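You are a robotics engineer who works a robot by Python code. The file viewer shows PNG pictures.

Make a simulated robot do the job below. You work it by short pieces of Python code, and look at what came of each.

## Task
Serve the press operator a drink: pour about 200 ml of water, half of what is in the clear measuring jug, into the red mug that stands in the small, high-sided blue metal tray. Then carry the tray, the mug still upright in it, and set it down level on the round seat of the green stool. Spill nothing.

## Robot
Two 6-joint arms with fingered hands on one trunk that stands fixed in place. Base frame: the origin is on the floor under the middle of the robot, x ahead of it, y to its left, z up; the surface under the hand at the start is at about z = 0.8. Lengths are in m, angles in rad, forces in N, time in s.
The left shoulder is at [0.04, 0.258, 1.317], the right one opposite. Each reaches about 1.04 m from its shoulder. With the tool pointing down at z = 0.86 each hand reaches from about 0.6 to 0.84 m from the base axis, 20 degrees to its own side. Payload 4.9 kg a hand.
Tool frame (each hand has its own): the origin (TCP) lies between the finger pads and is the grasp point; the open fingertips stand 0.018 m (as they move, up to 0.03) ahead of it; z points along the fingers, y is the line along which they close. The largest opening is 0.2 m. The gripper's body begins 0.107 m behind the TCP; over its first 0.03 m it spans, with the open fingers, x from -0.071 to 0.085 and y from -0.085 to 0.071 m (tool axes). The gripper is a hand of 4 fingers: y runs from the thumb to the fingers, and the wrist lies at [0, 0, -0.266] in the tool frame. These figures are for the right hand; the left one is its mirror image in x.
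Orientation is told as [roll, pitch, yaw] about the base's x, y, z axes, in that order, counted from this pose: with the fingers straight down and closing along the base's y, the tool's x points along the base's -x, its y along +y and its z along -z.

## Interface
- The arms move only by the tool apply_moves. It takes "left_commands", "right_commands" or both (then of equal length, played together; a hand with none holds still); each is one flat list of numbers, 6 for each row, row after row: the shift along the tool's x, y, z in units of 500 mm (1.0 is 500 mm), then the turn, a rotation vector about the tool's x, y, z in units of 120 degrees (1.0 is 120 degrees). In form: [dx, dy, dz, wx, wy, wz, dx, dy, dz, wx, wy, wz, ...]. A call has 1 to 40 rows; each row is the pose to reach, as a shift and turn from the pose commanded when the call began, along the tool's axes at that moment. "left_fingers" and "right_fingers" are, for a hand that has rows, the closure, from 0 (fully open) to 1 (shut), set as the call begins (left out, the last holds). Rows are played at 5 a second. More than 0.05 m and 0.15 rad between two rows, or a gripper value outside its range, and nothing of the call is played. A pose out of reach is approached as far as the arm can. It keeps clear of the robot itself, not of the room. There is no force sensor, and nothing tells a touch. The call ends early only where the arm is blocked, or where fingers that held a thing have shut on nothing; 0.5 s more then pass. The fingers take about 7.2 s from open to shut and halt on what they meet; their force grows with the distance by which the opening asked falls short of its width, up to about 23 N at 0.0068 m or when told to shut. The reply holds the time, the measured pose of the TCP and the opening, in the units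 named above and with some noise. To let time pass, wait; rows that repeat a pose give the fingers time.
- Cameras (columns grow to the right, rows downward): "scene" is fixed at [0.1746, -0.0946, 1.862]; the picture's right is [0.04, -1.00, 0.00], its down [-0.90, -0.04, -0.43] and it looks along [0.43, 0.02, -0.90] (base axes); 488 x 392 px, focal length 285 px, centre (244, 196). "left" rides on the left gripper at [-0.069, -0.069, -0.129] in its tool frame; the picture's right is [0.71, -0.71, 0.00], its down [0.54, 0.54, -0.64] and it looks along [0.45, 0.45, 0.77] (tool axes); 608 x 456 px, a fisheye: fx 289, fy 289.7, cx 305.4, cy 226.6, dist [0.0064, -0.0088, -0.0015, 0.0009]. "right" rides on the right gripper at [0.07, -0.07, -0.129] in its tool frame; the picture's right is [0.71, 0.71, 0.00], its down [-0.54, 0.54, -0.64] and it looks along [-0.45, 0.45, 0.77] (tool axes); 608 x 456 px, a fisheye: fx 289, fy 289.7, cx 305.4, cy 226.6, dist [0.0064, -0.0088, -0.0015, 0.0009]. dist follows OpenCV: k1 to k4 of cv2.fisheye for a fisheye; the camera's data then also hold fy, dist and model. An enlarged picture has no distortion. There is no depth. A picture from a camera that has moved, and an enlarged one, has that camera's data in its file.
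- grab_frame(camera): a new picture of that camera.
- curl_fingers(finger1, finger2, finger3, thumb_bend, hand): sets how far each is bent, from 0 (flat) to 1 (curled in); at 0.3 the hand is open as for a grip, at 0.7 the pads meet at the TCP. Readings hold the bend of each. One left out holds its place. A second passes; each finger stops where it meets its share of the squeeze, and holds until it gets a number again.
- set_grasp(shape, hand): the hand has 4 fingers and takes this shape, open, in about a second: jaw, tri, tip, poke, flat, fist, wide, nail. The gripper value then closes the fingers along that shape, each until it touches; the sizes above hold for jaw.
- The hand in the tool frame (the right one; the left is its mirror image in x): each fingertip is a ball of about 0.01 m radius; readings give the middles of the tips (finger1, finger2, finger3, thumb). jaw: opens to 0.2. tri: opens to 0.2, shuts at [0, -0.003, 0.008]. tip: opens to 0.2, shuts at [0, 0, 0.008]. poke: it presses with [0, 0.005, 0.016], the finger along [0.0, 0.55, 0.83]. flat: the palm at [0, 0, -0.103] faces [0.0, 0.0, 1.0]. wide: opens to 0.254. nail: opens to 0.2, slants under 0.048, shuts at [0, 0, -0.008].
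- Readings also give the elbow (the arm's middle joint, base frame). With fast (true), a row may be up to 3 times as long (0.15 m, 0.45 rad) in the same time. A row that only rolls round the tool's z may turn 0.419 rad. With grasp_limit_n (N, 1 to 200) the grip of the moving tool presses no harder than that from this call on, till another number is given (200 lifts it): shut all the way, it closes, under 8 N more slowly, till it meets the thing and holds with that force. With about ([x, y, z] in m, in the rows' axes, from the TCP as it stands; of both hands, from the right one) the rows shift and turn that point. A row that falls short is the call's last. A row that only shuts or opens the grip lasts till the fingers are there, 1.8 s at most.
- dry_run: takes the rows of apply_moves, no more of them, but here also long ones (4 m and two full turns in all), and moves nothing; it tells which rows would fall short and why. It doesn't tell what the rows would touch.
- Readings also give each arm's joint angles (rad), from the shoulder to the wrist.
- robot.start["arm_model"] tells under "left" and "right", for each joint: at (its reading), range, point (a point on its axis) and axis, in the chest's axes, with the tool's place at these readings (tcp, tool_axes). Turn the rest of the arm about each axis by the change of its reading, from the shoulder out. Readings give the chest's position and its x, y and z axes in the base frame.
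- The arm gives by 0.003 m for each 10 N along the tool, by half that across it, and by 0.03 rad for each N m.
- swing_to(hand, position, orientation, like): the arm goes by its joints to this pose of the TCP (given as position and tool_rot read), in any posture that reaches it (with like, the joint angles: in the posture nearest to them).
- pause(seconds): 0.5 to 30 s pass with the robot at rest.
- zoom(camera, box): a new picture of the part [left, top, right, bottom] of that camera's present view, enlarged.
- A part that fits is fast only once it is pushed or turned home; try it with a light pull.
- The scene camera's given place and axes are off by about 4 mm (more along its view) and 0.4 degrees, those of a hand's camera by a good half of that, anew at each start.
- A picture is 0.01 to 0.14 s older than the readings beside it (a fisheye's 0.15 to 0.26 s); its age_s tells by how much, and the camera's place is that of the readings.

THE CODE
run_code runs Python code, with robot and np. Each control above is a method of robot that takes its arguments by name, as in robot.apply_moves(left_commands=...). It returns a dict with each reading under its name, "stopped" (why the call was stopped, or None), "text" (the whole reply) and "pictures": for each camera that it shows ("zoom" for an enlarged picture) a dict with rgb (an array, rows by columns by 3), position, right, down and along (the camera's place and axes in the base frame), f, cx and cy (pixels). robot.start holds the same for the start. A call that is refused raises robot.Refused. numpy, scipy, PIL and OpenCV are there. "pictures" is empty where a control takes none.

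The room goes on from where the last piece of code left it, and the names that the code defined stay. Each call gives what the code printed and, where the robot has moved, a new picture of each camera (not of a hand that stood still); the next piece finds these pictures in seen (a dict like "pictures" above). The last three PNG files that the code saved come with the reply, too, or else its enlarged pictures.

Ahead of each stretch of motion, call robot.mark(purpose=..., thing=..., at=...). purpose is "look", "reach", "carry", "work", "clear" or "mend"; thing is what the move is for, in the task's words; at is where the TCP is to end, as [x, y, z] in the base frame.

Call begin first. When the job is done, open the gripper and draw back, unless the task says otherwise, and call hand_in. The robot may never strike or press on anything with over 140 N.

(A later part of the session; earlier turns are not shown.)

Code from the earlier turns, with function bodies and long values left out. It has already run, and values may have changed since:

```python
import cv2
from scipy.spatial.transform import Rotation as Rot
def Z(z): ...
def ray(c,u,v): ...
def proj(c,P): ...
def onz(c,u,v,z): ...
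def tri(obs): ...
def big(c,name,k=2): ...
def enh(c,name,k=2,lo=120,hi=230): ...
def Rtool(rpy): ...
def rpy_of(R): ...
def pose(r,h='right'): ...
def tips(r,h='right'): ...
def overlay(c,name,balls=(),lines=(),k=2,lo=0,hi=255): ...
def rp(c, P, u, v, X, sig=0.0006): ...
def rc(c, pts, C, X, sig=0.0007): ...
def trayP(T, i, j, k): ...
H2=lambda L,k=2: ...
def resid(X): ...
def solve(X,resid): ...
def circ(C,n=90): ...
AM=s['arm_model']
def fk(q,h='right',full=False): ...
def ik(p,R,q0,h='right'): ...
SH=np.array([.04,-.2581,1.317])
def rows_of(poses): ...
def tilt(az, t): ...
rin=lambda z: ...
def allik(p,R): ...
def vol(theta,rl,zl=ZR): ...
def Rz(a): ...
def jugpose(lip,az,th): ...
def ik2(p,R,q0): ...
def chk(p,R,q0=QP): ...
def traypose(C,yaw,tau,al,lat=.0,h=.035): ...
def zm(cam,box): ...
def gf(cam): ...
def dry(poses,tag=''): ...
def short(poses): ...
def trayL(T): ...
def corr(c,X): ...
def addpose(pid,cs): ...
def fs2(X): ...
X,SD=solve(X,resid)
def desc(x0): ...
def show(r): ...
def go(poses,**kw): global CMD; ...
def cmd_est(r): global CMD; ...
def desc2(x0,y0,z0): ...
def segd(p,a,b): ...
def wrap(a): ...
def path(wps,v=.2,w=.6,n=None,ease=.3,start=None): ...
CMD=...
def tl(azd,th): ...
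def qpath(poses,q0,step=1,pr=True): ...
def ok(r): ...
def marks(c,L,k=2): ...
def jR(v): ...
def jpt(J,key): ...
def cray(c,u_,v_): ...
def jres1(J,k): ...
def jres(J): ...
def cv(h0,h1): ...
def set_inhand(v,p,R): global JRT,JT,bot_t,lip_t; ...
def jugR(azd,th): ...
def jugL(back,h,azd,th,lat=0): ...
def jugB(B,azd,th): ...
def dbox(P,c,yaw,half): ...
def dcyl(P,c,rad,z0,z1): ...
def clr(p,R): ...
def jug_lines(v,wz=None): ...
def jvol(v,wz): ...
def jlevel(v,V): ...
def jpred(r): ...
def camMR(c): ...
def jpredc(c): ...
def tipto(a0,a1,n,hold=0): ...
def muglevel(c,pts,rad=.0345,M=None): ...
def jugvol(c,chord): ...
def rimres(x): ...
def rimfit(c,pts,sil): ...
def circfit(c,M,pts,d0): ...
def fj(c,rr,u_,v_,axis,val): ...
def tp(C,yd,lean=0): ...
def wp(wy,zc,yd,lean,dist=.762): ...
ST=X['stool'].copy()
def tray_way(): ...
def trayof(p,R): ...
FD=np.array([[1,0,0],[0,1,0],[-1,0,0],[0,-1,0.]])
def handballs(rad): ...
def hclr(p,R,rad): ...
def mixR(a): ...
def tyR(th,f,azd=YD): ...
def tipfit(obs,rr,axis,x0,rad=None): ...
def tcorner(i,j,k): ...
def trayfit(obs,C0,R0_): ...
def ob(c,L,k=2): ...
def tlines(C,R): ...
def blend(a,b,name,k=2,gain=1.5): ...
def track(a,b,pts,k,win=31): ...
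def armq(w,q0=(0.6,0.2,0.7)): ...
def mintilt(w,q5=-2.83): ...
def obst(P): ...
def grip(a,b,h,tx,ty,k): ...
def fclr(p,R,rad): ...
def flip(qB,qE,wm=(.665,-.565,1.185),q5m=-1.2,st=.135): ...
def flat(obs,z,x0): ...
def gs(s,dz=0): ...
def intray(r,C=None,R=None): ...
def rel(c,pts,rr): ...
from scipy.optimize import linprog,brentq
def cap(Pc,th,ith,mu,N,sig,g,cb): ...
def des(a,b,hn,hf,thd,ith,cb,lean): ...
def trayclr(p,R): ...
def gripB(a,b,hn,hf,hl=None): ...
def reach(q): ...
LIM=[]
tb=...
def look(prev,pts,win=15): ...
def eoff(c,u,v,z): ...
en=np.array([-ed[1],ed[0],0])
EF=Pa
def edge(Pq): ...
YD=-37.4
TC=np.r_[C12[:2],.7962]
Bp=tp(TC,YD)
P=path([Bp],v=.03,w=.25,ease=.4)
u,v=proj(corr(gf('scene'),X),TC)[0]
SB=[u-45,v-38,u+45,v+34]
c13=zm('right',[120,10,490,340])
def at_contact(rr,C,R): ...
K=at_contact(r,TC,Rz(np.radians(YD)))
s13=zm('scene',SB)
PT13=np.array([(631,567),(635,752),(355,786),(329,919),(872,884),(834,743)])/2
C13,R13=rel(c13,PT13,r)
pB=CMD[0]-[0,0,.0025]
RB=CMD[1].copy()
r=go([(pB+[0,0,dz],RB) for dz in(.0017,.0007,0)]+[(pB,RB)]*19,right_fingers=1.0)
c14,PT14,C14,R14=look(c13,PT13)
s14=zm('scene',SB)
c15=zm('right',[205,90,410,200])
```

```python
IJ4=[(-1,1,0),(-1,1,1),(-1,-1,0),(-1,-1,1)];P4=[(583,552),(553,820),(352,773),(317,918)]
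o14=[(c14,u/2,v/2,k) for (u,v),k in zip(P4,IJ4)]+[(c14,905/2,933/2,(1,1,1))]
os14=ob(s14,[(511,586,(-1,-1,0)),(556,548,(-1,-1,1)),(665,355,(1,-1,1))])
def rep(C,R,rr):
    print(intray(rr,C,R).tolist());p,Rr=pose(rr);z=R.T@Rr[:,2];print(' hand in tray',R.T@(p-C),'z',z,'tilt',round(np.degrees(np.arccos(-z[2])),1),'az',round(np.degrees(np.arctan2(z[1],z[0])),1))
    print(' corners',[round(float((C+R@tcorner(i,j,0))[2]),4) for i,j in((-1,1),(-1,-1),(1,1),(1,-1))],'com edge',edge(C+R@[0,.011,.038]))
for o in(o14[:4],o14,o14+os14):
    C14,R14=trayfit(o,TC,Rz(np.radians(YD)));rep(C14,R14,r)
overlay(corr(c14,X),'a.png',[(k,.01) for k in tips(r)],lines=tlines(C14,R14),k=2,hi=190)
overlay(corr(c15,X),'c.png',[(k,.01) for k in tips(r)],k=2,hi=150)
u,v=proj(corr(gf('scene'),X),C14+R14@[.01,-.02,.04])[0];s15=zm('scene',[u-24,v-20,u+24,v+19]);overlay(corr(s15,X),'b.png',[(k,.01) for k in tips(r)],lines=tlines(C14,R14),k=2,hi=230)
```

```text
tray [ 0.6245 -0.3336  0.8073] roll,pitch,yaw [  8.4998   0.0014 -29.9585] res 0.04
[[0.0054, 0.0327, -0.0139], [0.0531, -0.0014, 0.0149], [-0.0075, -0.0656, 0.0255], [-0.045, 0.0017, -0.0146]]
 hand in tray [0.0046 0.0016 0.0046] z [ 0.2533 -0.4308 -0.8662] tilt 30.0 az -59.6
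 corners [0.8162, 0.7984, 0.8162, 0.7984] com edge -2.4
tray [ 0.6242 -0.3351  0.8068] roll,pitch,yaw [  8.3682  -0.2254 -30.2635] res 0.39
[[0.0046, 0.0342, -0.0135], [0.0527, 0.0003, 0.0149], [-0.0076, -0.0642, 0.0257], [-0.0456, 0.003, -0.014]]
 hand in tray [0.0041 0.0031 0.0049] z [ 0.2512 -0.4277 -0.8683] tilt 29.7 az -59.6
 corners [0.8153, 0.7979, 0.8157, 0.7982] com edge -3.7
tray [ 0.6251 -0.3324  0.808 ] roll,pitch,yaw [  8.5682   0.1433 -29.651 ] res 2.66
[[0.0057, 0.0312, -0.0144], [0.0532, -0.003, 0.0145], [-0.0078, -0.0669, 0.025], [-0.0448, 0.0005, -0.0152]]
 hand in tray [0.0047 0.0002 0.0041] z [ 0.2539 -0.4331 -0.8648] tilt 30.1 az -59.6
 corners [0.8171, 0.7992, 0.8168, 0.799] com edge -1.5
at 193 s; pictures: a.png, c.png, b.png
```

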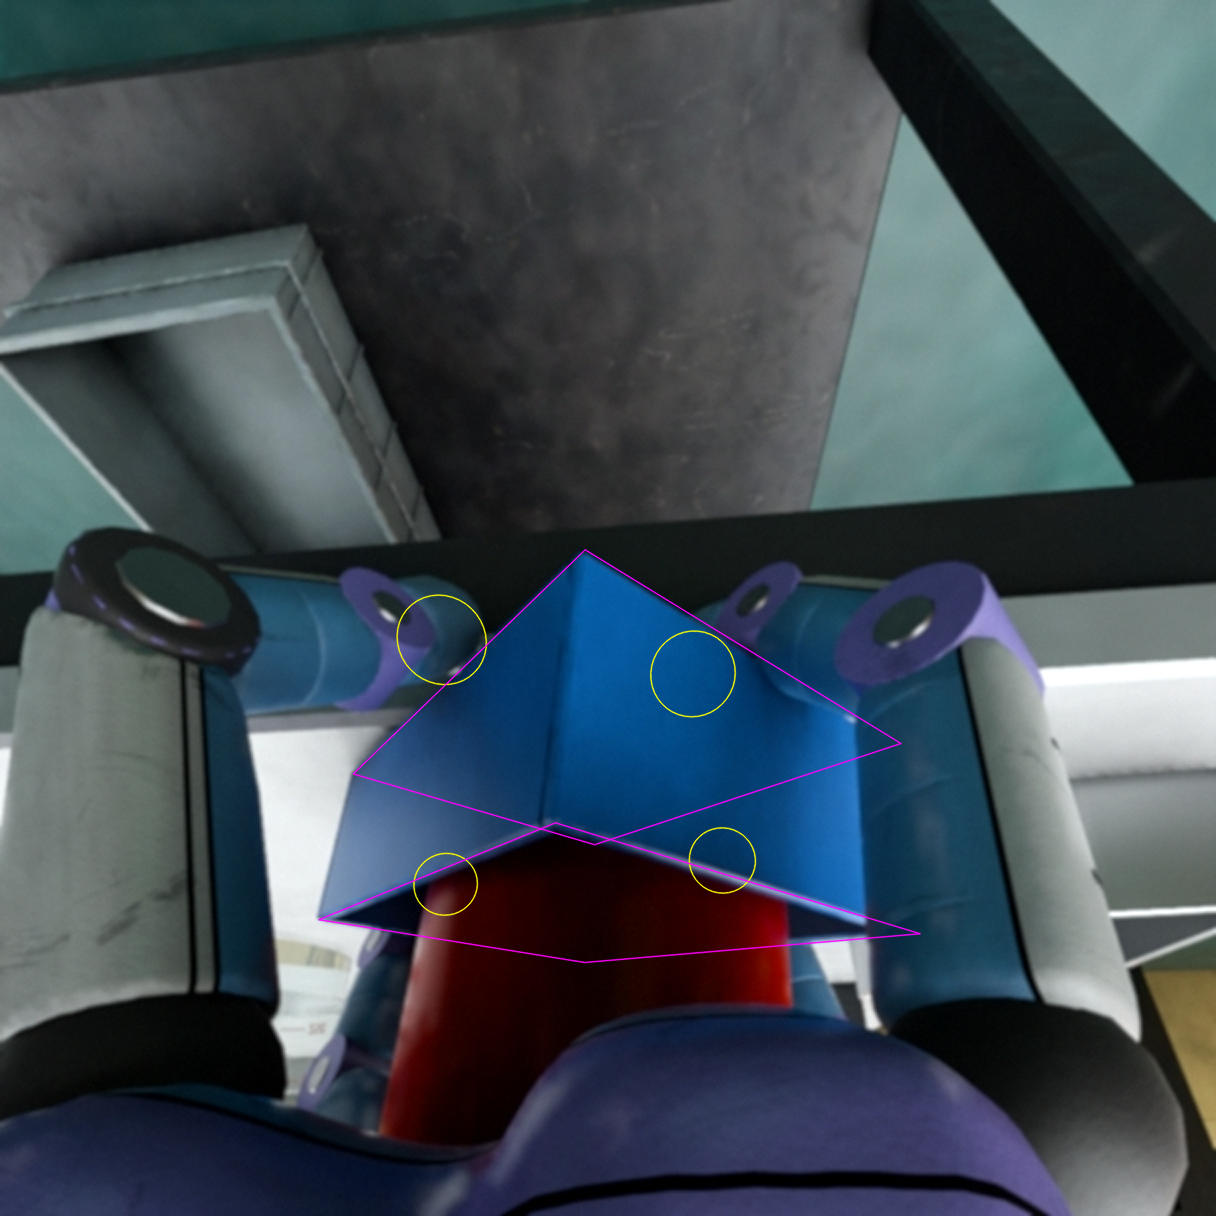

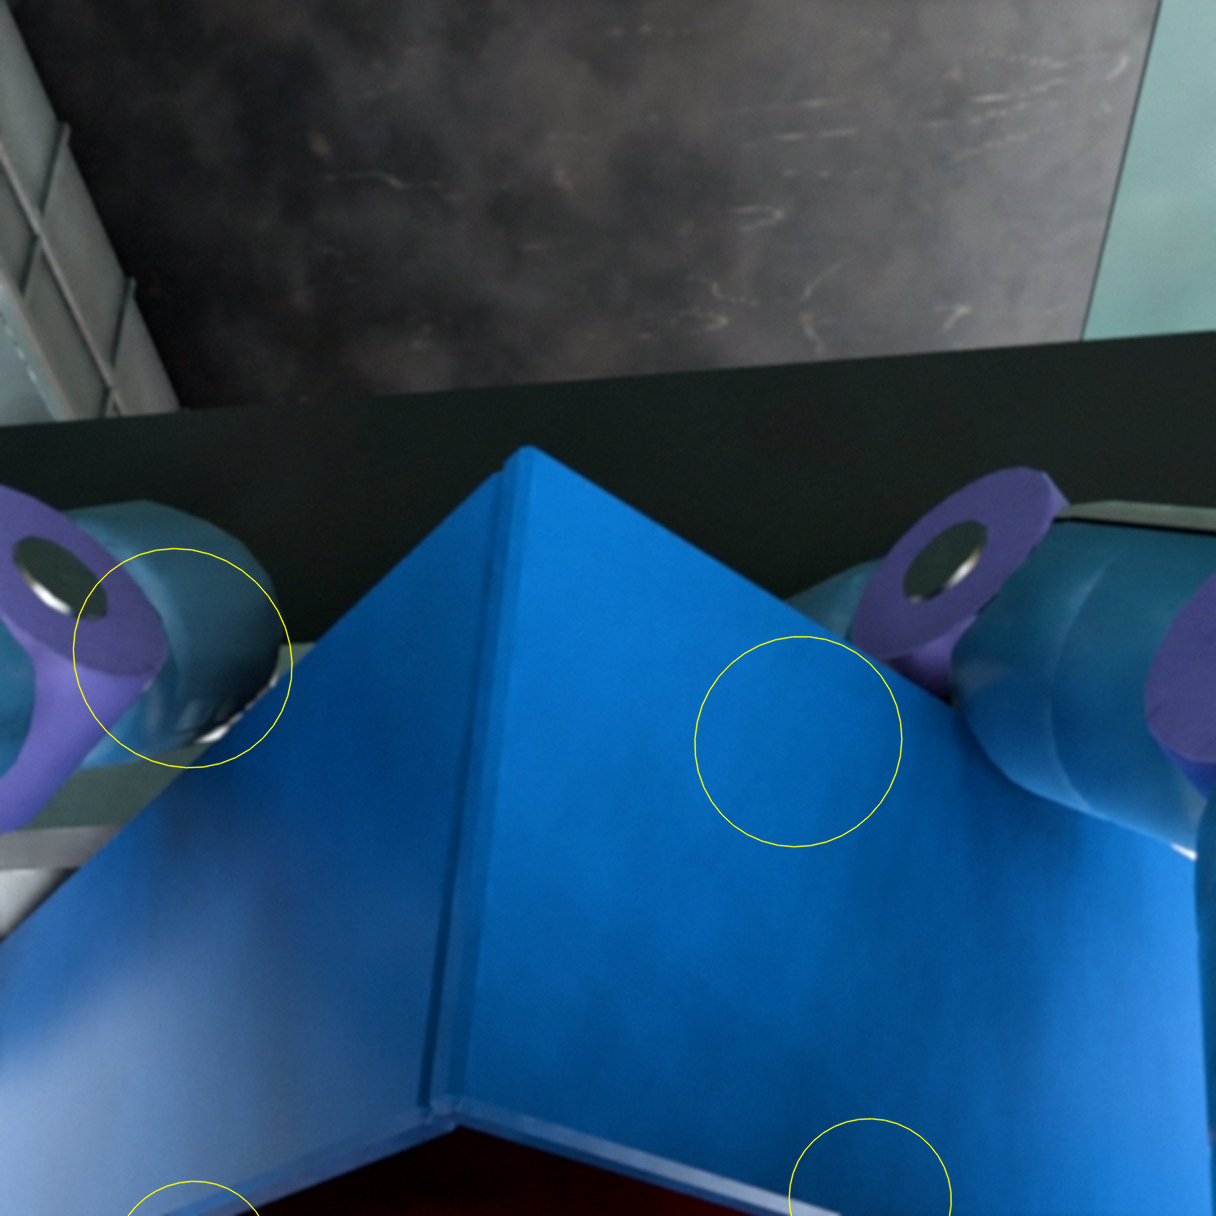

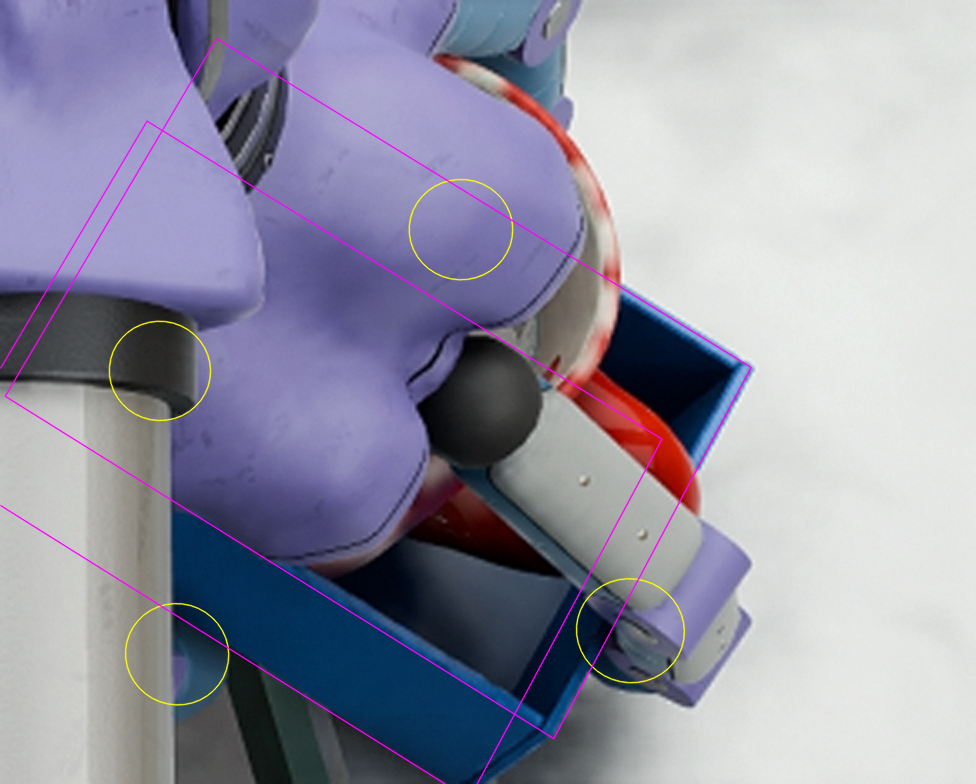

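```python
c16=zm('right',[120,10,490,340]);blend(c14,c16,'c.png')
C14,R14=trayfit(o14,TC,Rz(np.radians(YD)));p_,R_=pose(r);GP=R14.T@(p_-C14);GR=R14.T@R_
piv=C14+R14@[0,.06,0];Rl=Rot.from_rotvec(-np.radians(6)*R14[:,0]).as_matrix()
L1=(piv+Rl@(CMD[0]-piv)+[0,0,.002],Rl@CMD[1])
P=path([L1],v=.02,w=.1,ease=.4);print(len(P),short(P));qpath(P,r['right_joint angles'],pr=False)
robot.mark(purpose='carry',thing='blue metal tray with the mug, to the green stool',at=[.54,-0.01,.45])
r=go(P)
IJ=IJ4
def look(prev,pts,win=15):
    c=zm('right',[120,10,490,340]);ga=prev['rgb'].astype(float);gb=c['rgb'].astype(float)
    f=lambda a:cv2.GaussianBlur(np.clip(128+200*(a[...,2]-a[...,0])/(a.sum(2)+40),0,255).astype(np.float32),(0,0),.8)
    A_,B_=f(ga),f(gb);pt=[]
    for u,v in pts:
        x,y=int(round(u)),int(round(v));m=cv2.matchTemplate(B_[y-34:y+35,x-34:x+35],A_[y-14:y+15,x-14:x+15],cv2.TM_CCOEFF_NORMED);j,i=np.unravel_index(m[1:-1,1:-1].argmax(),(39,39));j+=1;i+=1
        sp=lambda a,b,c_:.5*(a-c_)/(a-2*b+c_);pt.append((u+i-20+sp(*m[j,i-1:i+2]),v+j-20+sp(*m[j-1:j+2,i])))
    pt=np.array(pt);print('px shift',np.round(pt-pts,1).tolist())
    p,Rr=pose(r);C,R=trayfit([(c,*q,k) for q,k in zip(pt,IJ)],p-Rr@GR.T@GP,Rr@GR.T);rep(C,R,r);return c,pt,C,R
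c17,PT17,C17,R17=look(c14,np.array(P4)/2)
overlay(corr(c17,X),'a.png',k=2,hi=190);s17=zm('scene',SB);overlay(corr(s17,X),'b.png',k=2)
```

```text
tray [ 0.6242 -0.3351  0.8068] roll,pitch,yaw [  8.3682  -0.2254 -30.2635] res 0.39
9 every row is in reach
min [ 0.4047 -0.0886  0.      1.3636  0.2025 -2.1954  1.3265  0.      0.6271] 
max [ 0.4404 -0.0467  0.      1.4221  0.3105 -2.1574  1.327   0.      0.6401]
t 197.9 stopped None p [ 0.628  -0.3353  0.8154] err [-1.5835  2.0466 -4.0081] roterr [0.0086 0.004  0.0042] 
 q [0.435, -0.089, 0.0, 1.365, 0.209, -2.19, 1.321] w 0.0951 bend [0.6, 0.55, 0.46, 0.51] 
 tips [[0.0367, -0.0059, 0.0032], [0.001, 0.0495, 0.0047], [-0.0697, -0.0033, 0.0093], [-0.0002, -0.053, 0.004]]
px shift [[1.2, -2.0], [0.1, -0.3], [-1.0, -1.1], [-0.0, -2.3]]
tray [ 0.6222 -0.334   0.8091] roll,pitch,yaw [  3.691    0.6325 -29.9945] res 0.37
[[0.0067, 0.034, -0.0133], [0.0542, -0.0006, 0.0167], [-0.0063, -0.0645, 0.0256], [-0.0439, 0.002, -0.0131]]
 hand in tray [0.0056 0.0022 0.0062] z [ 0.2578 -0.4365 -0.862 ] tilt 30.5 az -59.4
 corners [0.8135, 0.8058, 0.8125, 0.8048] com edge -0.2
at 199 s; pictures: scene, right, c.png, a.png, b.png
```

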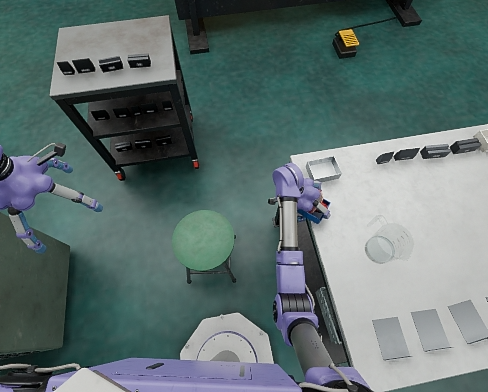

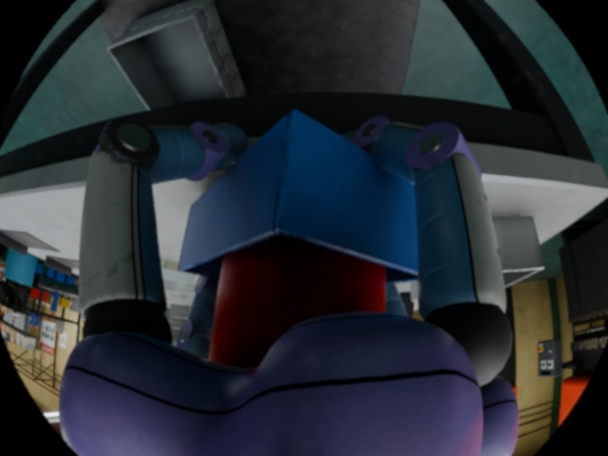

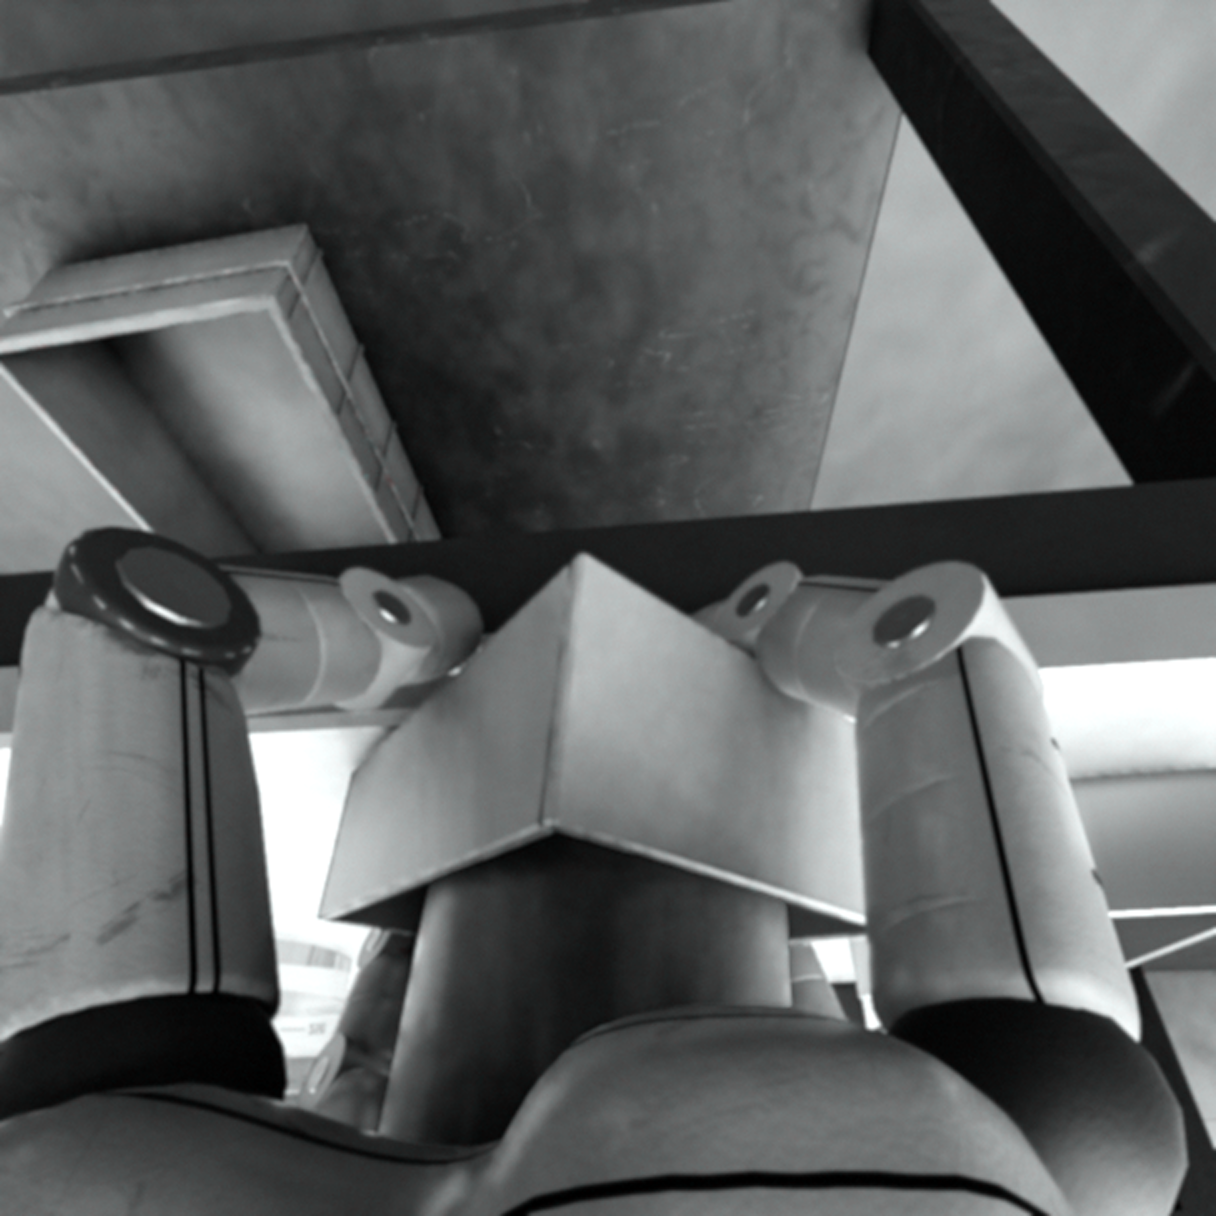

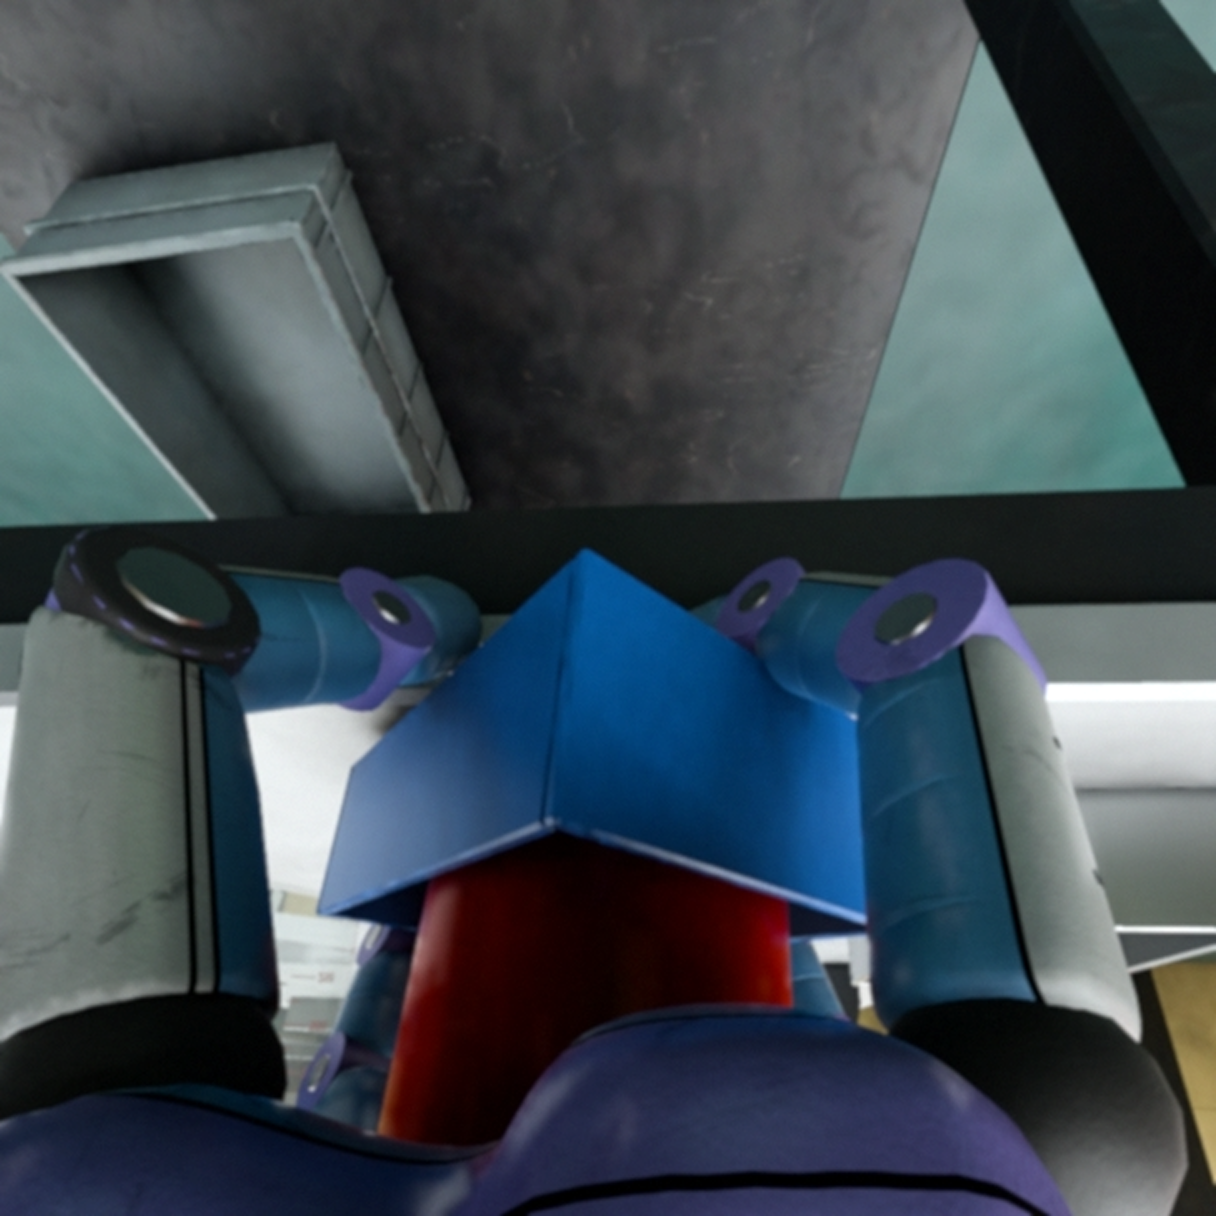

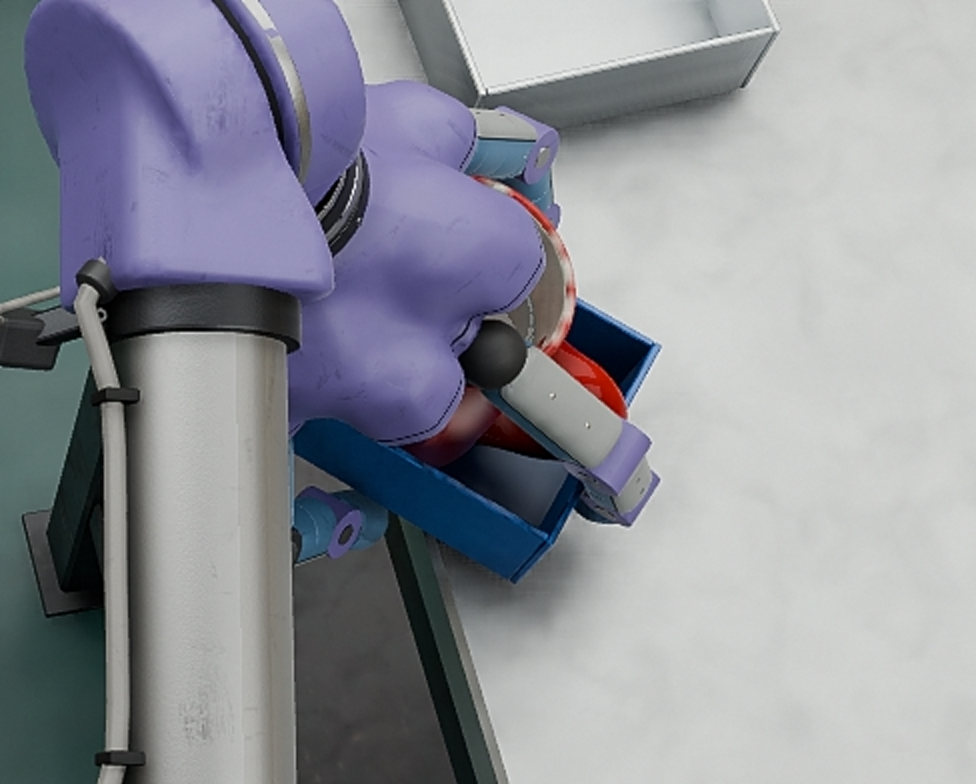

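```python
p_,R_=pose(r);GP=R17.T@(p_-C17);GR=R17.T@R_
for q4 in(.3,.24,.2,.18):
  for zt in(.68,.71):
    lo,hi=-.3,-.12
    for i in range(7):
        m=(lo+hi)/2;q1=brentq(lambda a:fk([a,m,0,q4,0,0,0],full=True)[2][5][2]-zt,0.1,1);t=reach([q1,m,0,q4,.2,-.7,-1.7])
        if 'every row' in t: hi=m;qq=q1
        else: lo=m;tb=t
    w=fk([qq,hi,0,q4,0,0,0],full=True)[2][5];print(q4,round(qq,3),round(hi,3),w,round(np.linalg.norm(w-SH),4),'D',round(np.linalg.norm(w[:2]-ST[:2]),4),tb[30:130])
print(AM['left']['range'])
c18,PT18,C18,R18=look(c17,PT17)
sF=gf('scene');big(sF,'a.png',2);sT=zm('scene',[160,200,250,290]);overlay(corr(sT,X),'b.png',lines=[circ(ST)],k=2)
lF=gf('left');big(lF,'c.png',2)
```

```text
0.3 0.419 -0.183 [ 0.4537 -0.119   0.68  ] 0.7722 D 0.2902 ow 3 (row 3: the arm would meet the robot's body; short by 0.018 m and 0.017 rad; another posture of
0.3 0.481 -0.206 [ 0.4911 -0.1021  0.71  ] 0.7722 D 0.259 ow 3 (row 3: the arm would meet the robot's body; short by 0.018 m and 0.017 rad; another posture of
0.24 0.451 -0.186 [ 0.4548 -0.116   0.68  ] 0.7733 D 0.2871 ow 3 (row 3: the arm would meet the robot's body; short by 0.014 m and 0.017 rad; another posture of
0.24 0.514 -0.207 [ 0.4924 -0.1002  0.71  ] 0.7733 D 0.2567 ow 3 (row 3: the arm would meet the robot's body; short by 0.018 m and 0.017 rad; another posture of
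0.2 0.473 -0.186 [ 0.4554 -0.1156  0.68  ] 0.7737 D 0.2864 ow 3 (row 3: the arm would meet the robot's body; short by 0.027 m and 0.035 rad; another posture of
0.2 0.536 -0.206 [ 0.4932 -0.1008  0.71  ] 0.7737 D 0.2569 ow 3 (row 3: the arm would meet the robot's body; short by 0.033 m and 0.052 rad; another posture of
0.18 0.484 -0.185 [ 0.4559 -0.1165  0.68  ] 0.7738 D 0.287 ow 3 (row 3: the arm would meet the robot's body; short by 0.04 m and 0.052 rad; another posture of 
0.18 0.547 -0.204 [ 0.4937 -0.1016  0.71  ] 0.7738 D 0.2575 ow 3 (row 3: the arm would meet the robot's body; short by 0.027 m and 0.035 rad; another posture of
[[-1.15192, 2.96706], [-0.40143, 2.56563], [0.0, 0.0], [0.03491, 2.51327], [-2.86234, 2.86234], [-2.86234, 2.86234], [-3.00197, 3.00197]]
px shift [[-0.0, 0.0], [0.0, 0.1], [-0.0, 0.0], [0.1, -0.0]]
tray [ 0.6222 -0.3339  0.8092] roll,pitch,yaw [  3.6616   0.6667 -29.9971] res 0.38
[[0.0067, 0.0339, -0.0133], [0.0541, -0.0007, 0.0167], [-0.0063, -0.0645, 0.0255], [-0.0439, 0.0019, -0.0132]]
 hand in tray [0.0056 0.0021 0.0062] z [ 0.2583 -0.436  -0.8621] tilt 30.5 az -59.4
 corners [0.8135, 0.8059, 0.8125, 0.8048] com edge -0.2
at 206 s; pictures: scene, a.png, b.png, c.png
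```

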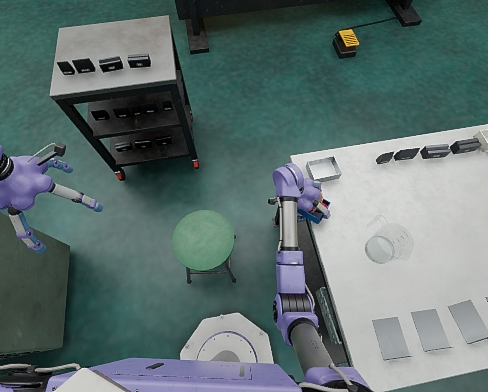

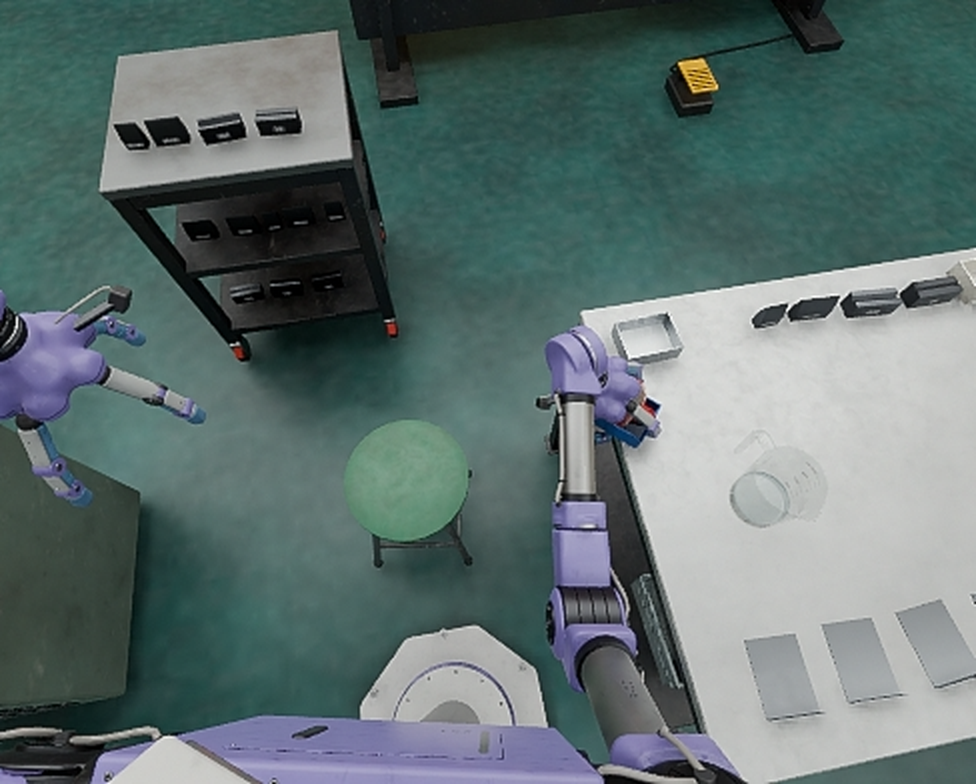

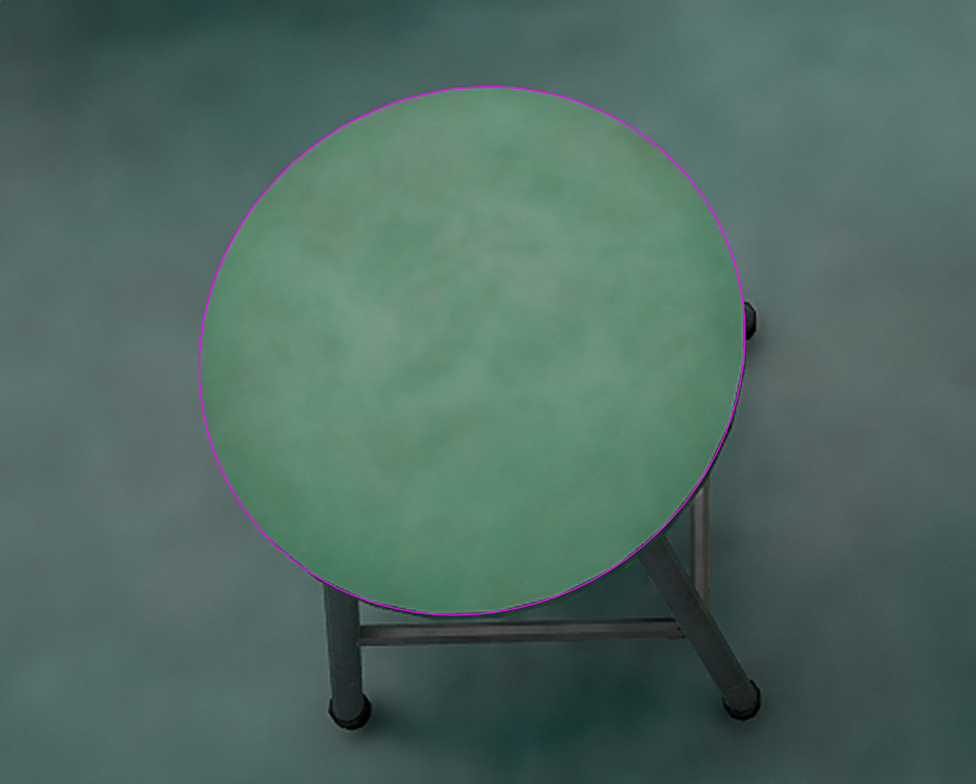

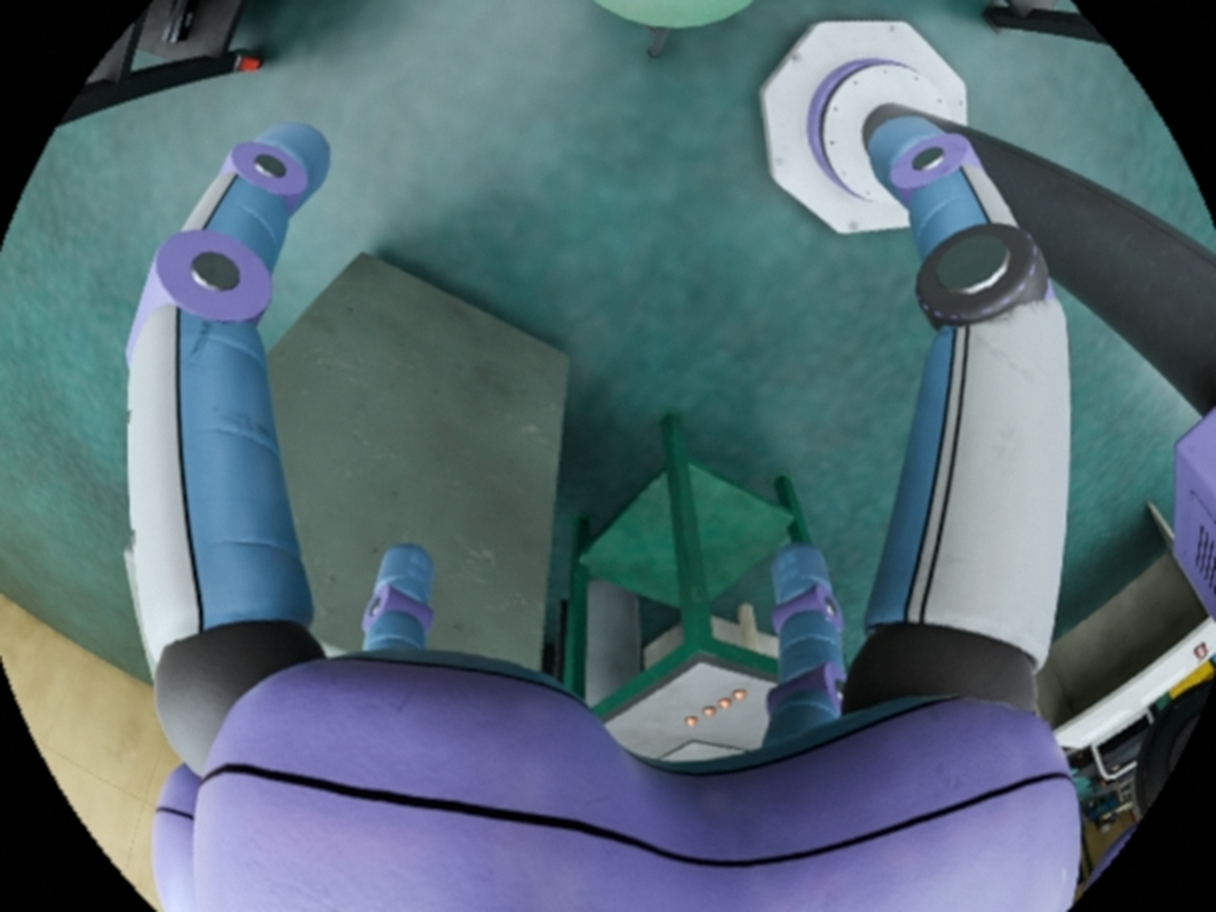

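```python
from scipy.interpolate import CubicSpline
def wpose(w,yd,roll=0,pitch=0):
    R=Rot.from_euler('xyz',[roll,pitch,yd],degrees=True).as_matrix()@GR;return np.array(w)+.266*R[:,2],R
def trayat(p,R): Rt=R@GR.T;return p-Rt@GP,Rt
w0=CMD[0]-.266*CMD[1][:,2];e0=Rot.from_matrix(CMD[1]@GR.T).as_euler('xyz',degrees=True);print(w0,e0)
K=np.array([[0,*w0,e0[2],e0[0],e0[1]],[.13,.652,-.148,1.066,-22,0,0],[.3,.655,-.112,1.035,3,-1,0],[.5,.61,-.118,.935,42,-1,0],[.72,.545,-.124,.825,85,-1,0],[.88,.505,-.124,.763,111,-1,0],[1,.48,-.122,.728,122,-1,0]])
sp=CubicSpline(K[:,0],K[:,1:],bc_type='natural')
x=np.linspace(0,1,2001);vel=np.minimum(1,np.minimum(x,1-x)/.25);vel=.5-.5*np.cos(np.pi*vel);S_=np.cumsum(vel);S_=(S_-S_[0])/(S_[-1]-S_[0])
PC=[wpose(v[:3],*v[3:]) for v in sp(np.interp(np.arange(1,41)/40,x,S_))]
Q=qpath(PC,r['right_joint angles'],pr=False);lim=np.interp(Q[:,0],*np.array(LIM).T);print('q2 margin',np.round(Q[:,1]-lim,3)[::3]);print(short(PC))
def allpts(p,R):
    C,Rt=trayat(p,R);t=np.linspace(-1,1,7);A=np.array([np.r_[C+Rt@tcorner(i,j,k),0] for k in(0,1) for i in t for j in t]);B=handballs([.036,.05,.07,.053]);return np.vstack([A,np.c_[p+(B[:,:3]+[0,0,.003])@R.T,B[:,3]]])
for i,(p,R) in enumerate([tuple(CMD)]+PC):
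    A=allpts(p,R);e_=(A[:,:3]-EF)@en-.003;z_=A[:,2]-.797;dt=np.where((e_>0)&(z_>0),np.hypot(e_,z_),np.maximum(e_,z_))-A[:,3]
    if i%2==0: print(i,np.round(trayat(p,R)[0],3),'table',round(dt.min()*1000),'grey',round((obst(A[:,:3])[:,2]-A[:,3]).min()*1000),'seat',round((dcyl(A[:,:3],ST[:2],.16,.3,ST[2])-A[:,3]).min()*1000))
Cs=np.array([trayat(*a)[0] for a in [tuple(CMD)]+PC]);print('v',np.linalg.norm(np.diff(Cs,axis=0),axis=1).max()*5,'a',np.linalg.norm(np.diff(Cs,2,axis=0),axis=1).max()*25,'turn',max(Rot.from_matrix(a[1].T@b[1]).magnitude() for a,b in zip(PC,PC[1:])))
```

```text
[ 0.6226 -0.2148  1.0554] [  3.3828   0.187  -30.2355]
min [ 0.2771 -0.253   0.      0.6883 -0.2117 -2.1953 -2.0602  0.      0.6401] 
max [ 0.5729 -0.0889  0.      1.3633  0.6494 -0.8516  1.3268  0.      0.7477]
q2 margin [ 0.103  0.091  0.052  0.011 -0.013 -0.03  -0.044 -0.054 -0.058 -0.055
 -0.047 -0.044 -0.042 -0.042]
 no clear posture reaches the last pose from here)
0 [ 0.624 -0.336  0.813] table -9 grey 44 seat 444
2 [ 0.624 -0.335  0.813] table -8 grey 44 seat 443
4 [ 0.629 -0.329  0.816] table -2 grey 39 seat 442
6 [ 0.639 -0.314  0.822] table 13 grey 32 seat 439
8 [ 0.656 -0.292  0.829] table 31 grey 36 seat 433
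10 [ 0.68  -0.269  0.83 ] table 33 grey 36 seat 423
12 [ 0.704 -0.249  0.821] table 25 grey 37 seat 406
14 [ 0.724 -0.231  0.801] table 7 grey 49 seat 382
16 [ 0.738 -0.212  0.773] table 10 grey 61 seat 348
18 [ 0.742 -0.191  0.738] table 30 grey 80 seat 308
20 [ 0.739 -0.167  0.701] table 55 grey 107 seat 265
22 [ 0.727 -0.139  0.666] table 85 grey 146 seat 221
24 [ 0.707 -0.109  0.632] table 120 grey 191 seat 178
26 [ 0.681 -0.08   0.6  ] table 140 grey 222 seat 137
28 [ 0.65  -0.054  0.571] table 138 grey 233 seat 102
30 [ 0.618 -0.032  0.546] table 140 grey 244 seat 74
32 [ 0.589 -0.018  0.524] table 143 grey 255 seat 52
34 [ 0.568 -0.01   0.508] table 146 grey 265 seat 36
36 [ 0.556 -0.006  0.499] table 148 grey 271 seat 27
38 [ 0.551 -0.004  0.495] table 149 grey 274 seat 23
40 [ 0.55  -0.004  0.495] table 149 grey 275 seat 23
v 0.12550030143610413 a 0.08103625314226226 turn 0.11687246807631789
at 208 s; pictures: scene
```

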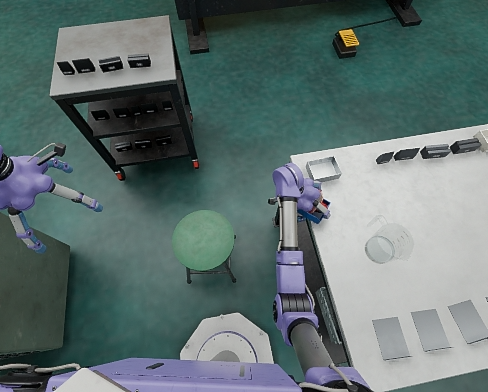

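```python
def wq(z,q4,mg):
    f=lambda a:fk([a,np.interp(a,*np.array(LIM).T)+mg,0,q4,0,0,0],full=True)[2][5]
    return f(brentq(lambda a:f(a)[2]-z,0.05,1))
K=np.array([[0,*w0,e0[2],e0[0],e0[1]],[.13,.668,-.140,1.068,-23,0,0],[.3,*wq(1.04,.95,.025),4,-1,0],[.5,*wq(.94,.74,.02),44,-1,0],[.72,*wq(.828,.54,.018),86,-1,0],[.88,*wq(.765,.44,.015),112,-1,0],[1,*wq(.73,.40,.014),123,-1,0]]);print(K)
sp=CubicSpline(K[:,0],K[:,1:],bc_type='natural')
PC=[wpose(v[:3],*v[3:]) for v in sp(np.interp(np.arange(1,41)/40,x,S_))]
Q=qpath(PC,r['right_joint angles'],pr=False);lim=np.interp(Q[:,0],*np.array(LIM).T);print('q2 margin',np.round(Q[:,1]-lim,3)[::3]);print(short(PC))
for i,(p,R) in enumerate([tuple(CMD)]+PC):
    A=allpts(p,R);e_=(A[:,:3]-EF)@en-.003;z_=A[:,2]-.797;dt=np.where((e_>0)&(z_>0),np.hypot(e_,z_),np.maximum(e_,z_))-A[:,3]
    if i%2==0: print(i,np.round(trayat(p,R)[0],3),'table',round(dt.min()*1000),'grey',round((obst(A[:,:3])[:,2]-A[:,3]).min()*1000),'seat',round((dcyl(A[:,:3],ST[:2],.16,.3,ST[2])-A[:,3]).min()*1000))
Cs=np.array([trayat(*a)[0] for a in [tuple(CMD)]+PC]);print('v',np.linalg.norm(np.diff(Cs,axis=0),axis=1).max()*5,'a',np.linalg.norm(np.diff(Cs,2,axis=0),axis=1).max()*25,'turn',max(Rot.from_matrix(a[1].T@b[1]).magnitude() for a,b in zip(PC,PC[1:])))
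```

```text
[[  0.       0.6226  -0.2148   1.0554 -30.2355   3.3828   0.187 ]
 [  0.13     0.668   -0.14     1.068  -23.       0.       0.    ]
 [  0.3      0.6829  -0.1091   1.04     4.      -1.       0.    ]
 [  0.5      0.6593  -0.0976   0.94    44.      -1.       0.    ]
 [  0.72     0.6006  -0.0995   0.828   86.      -1.       0.    ]
 [  0.88     0.5503  -0.1071   0.765  112.      -1.       0.    ]
 [  1.       0.5157  -0.1167   0.73   123.      -1.       0.    ]]
min [ 0.4407 -0.2384  0.      0.3936 -0.2253 -2.1953 -2.1616  0.      0.6402] 
max [ 0.6616 -0.0889  0.      1.3631  0.6993 -0.6876  1.3269  0.      0.7687]
q2 margin [0.103 0.091 0.057 0.031 0.026 0.023 0.021 0.02  0.019 0.018 0.016 0.015
 0.015 0.015]
every row is in reach
0 [ 0.624 -0.336  0.813] table -9 grey 44 seat 444
2 [ 0.625 -0.335  0.814] table -7 grey 43 seat 443
4 [ 0.631 -0.327  0.816] table -1 grey 38 seat 441
6 [ 0.645 -0.309  0.823] table 15 grey 29 seat 438
8 [ 0.667 -0.284  0.83 ] table 33 grey 36 seat 432
10 [ 0.697 -0.262  0.833] table 36 grey 27 seat 425
12 [ 0.727 -0.245  0.825] table 29 grey 35 seat 413
14 [ 0.754 -0.227  0.806] table 11 grey 44 seat 391
16 [ 0.775 -0.203  0.778] table 13 grey 60 seat 358
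18 [ 0.787 -0.173  0.744] table 38 grey 86 seat 316
20 [ 0.79  -0.142  0.706] table 69 grey 120 seat 271
22 [ 0.781 -0.11   0.67 ] table 102 grey 162 seat 226
24 [ 0.763 -0.08   0.636] table 135 grey 201 seat 182
26 [ 0.736 -0.053  0.604] table 153 grey 212 seat 140
28 [ 0.703 -0.029  0.574] table 150 grey 219 seat 103
30 [ 0.665 -0.011  0.548] table 149 grey 227 seat 76
32 [ 0.631 -0.001  0.526] table 149 grey 236 seat 54
34 [0.606 0.002 0.51 ] table 148 grey 244 seat 38
36 [0.591 0.003 0.501] table 147 grey 250 seat 29
38 [0.585 0.003 0.497] table 146 grey 252 seat 25
40 [0.584 0.003 0.497] table 146 grey 252 seat 25
v 0.12701991487205025 a 0.08809592708282907 turn 0.11748240756379898
at 210 s; pictures: scene
```

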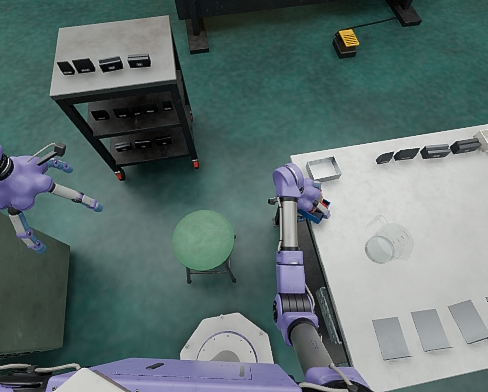

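```python
K=np.array([[0,*w0,e0[2],e0[0],e0[1]],[.13,.662,-.140,1.069,-22,0,0],[.3,*wq(1.06,.95,.025),7,-1,0],[.5,*wq(.968,.76,.02),48,-1,0],[.72,*wq(.84,.55,.018),88,-1,0],[.88,*wq(.768,.44,.015),113,-1,0],[1,*wq(.73,.40,.014),124,-1,0]])
sp=CubicSpline(K[:,0],K[:,1:],bc_type='natural')
PC=[wpose(v[:3],*v[3:]) for v in sp(np.interp(np.arange(1,41)/40,x,S_))]
cl=[]
for p,R in PC:
    A=allpts(p,R);e_=(A[:,:3]-EF)@en-.003;z_=A[:,2]-.797;dt=np.where((e_>0)&(z_>0),np.hypot(e_,z_),np.maximum(e_,z_))-A[:,3];cl.append([dt.min(),(obst(A[:,:3])[:,2]-A[:,3]).min()])
cl=np.array(cl)*1000;print(np.round(cl[:20].T));sh=short(PC);print(sh)
if 'every row' in sh and cl[7:].min()>20:
    robot.mark(purpose='carry',thing='blue metal tray with the mug, to the green stool',at=[float(a) for a in PC[-1][0]])
    r=go(PC)
    c19,PT19,C19,R19=look(c18,PT18)
    u,v=proj(corr(gf('scene'),X),C19)[0];SB=[165,200,280,290];s19=zm('scene',SB)
    overlay(corr(c19,X),'a.png',lines=[circ(ST)],k=2,hi=200);overlay(corr(s19,X),'b.png',lines=[circ(ST)],k=2)
```

```text
[[ -8.  -7.  -5.  -1.   6.  16.  26.  32.  37.  40.  41.  41.  37.  32.
   30.  30.  38.  50.  63.  79.]
 [ 44.  43.  42.  38.  35.  31.  33.  38.  41.  28.  32.  38.  46.  50.
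   56.  67.  82.  98. 112. 130.]]
every row is in reach
t 220.8 stopped None p [0.5768 0.0081 0.5025] err [-0.1623  0.8301 -0.2717] roterr [-0.0041 -0.0043  0.0017] 
 q [0.471, -0.19, 0.0, 0.398, 0.7, -0.754, -2.176] w 0.0951 bend [0.61, 0.55, 0.46, 0.51] 
 tips [[0.037, -0.0038, 0.0026], [0.001, 0.0495, 0.0047], [-0.0701, -0.0046, 0.0087], [-0.0002, -0.053, 0.004]]
px shift [[4.2, 2.1], [2.0, 0.3], [-4.2, 2.0], [-2.3, -9.3]]
tray [0.5844 0.0089 0.4943] roll,pitch,yaw [ -1.2317  -0.2513 121.8457] res 3.24
[[0.0049, 0.0391, -0.0101], [0.0521, 0.0058, 0.0183], [-0.0071, -0.0605, 0.0279], [-0.0462, 0.0046, -0.0106]]
 hand in tray [0.0034 0.0067 0.0083] z [ 0.2667 -0.4237 -0.8656] tilt 30.0 az -57.8
 corners [0.4929, 0.4954, 0.4933, 0.4958] com edge 332.7
at 221 s; pictures: scene, right, a.png, b.png
```

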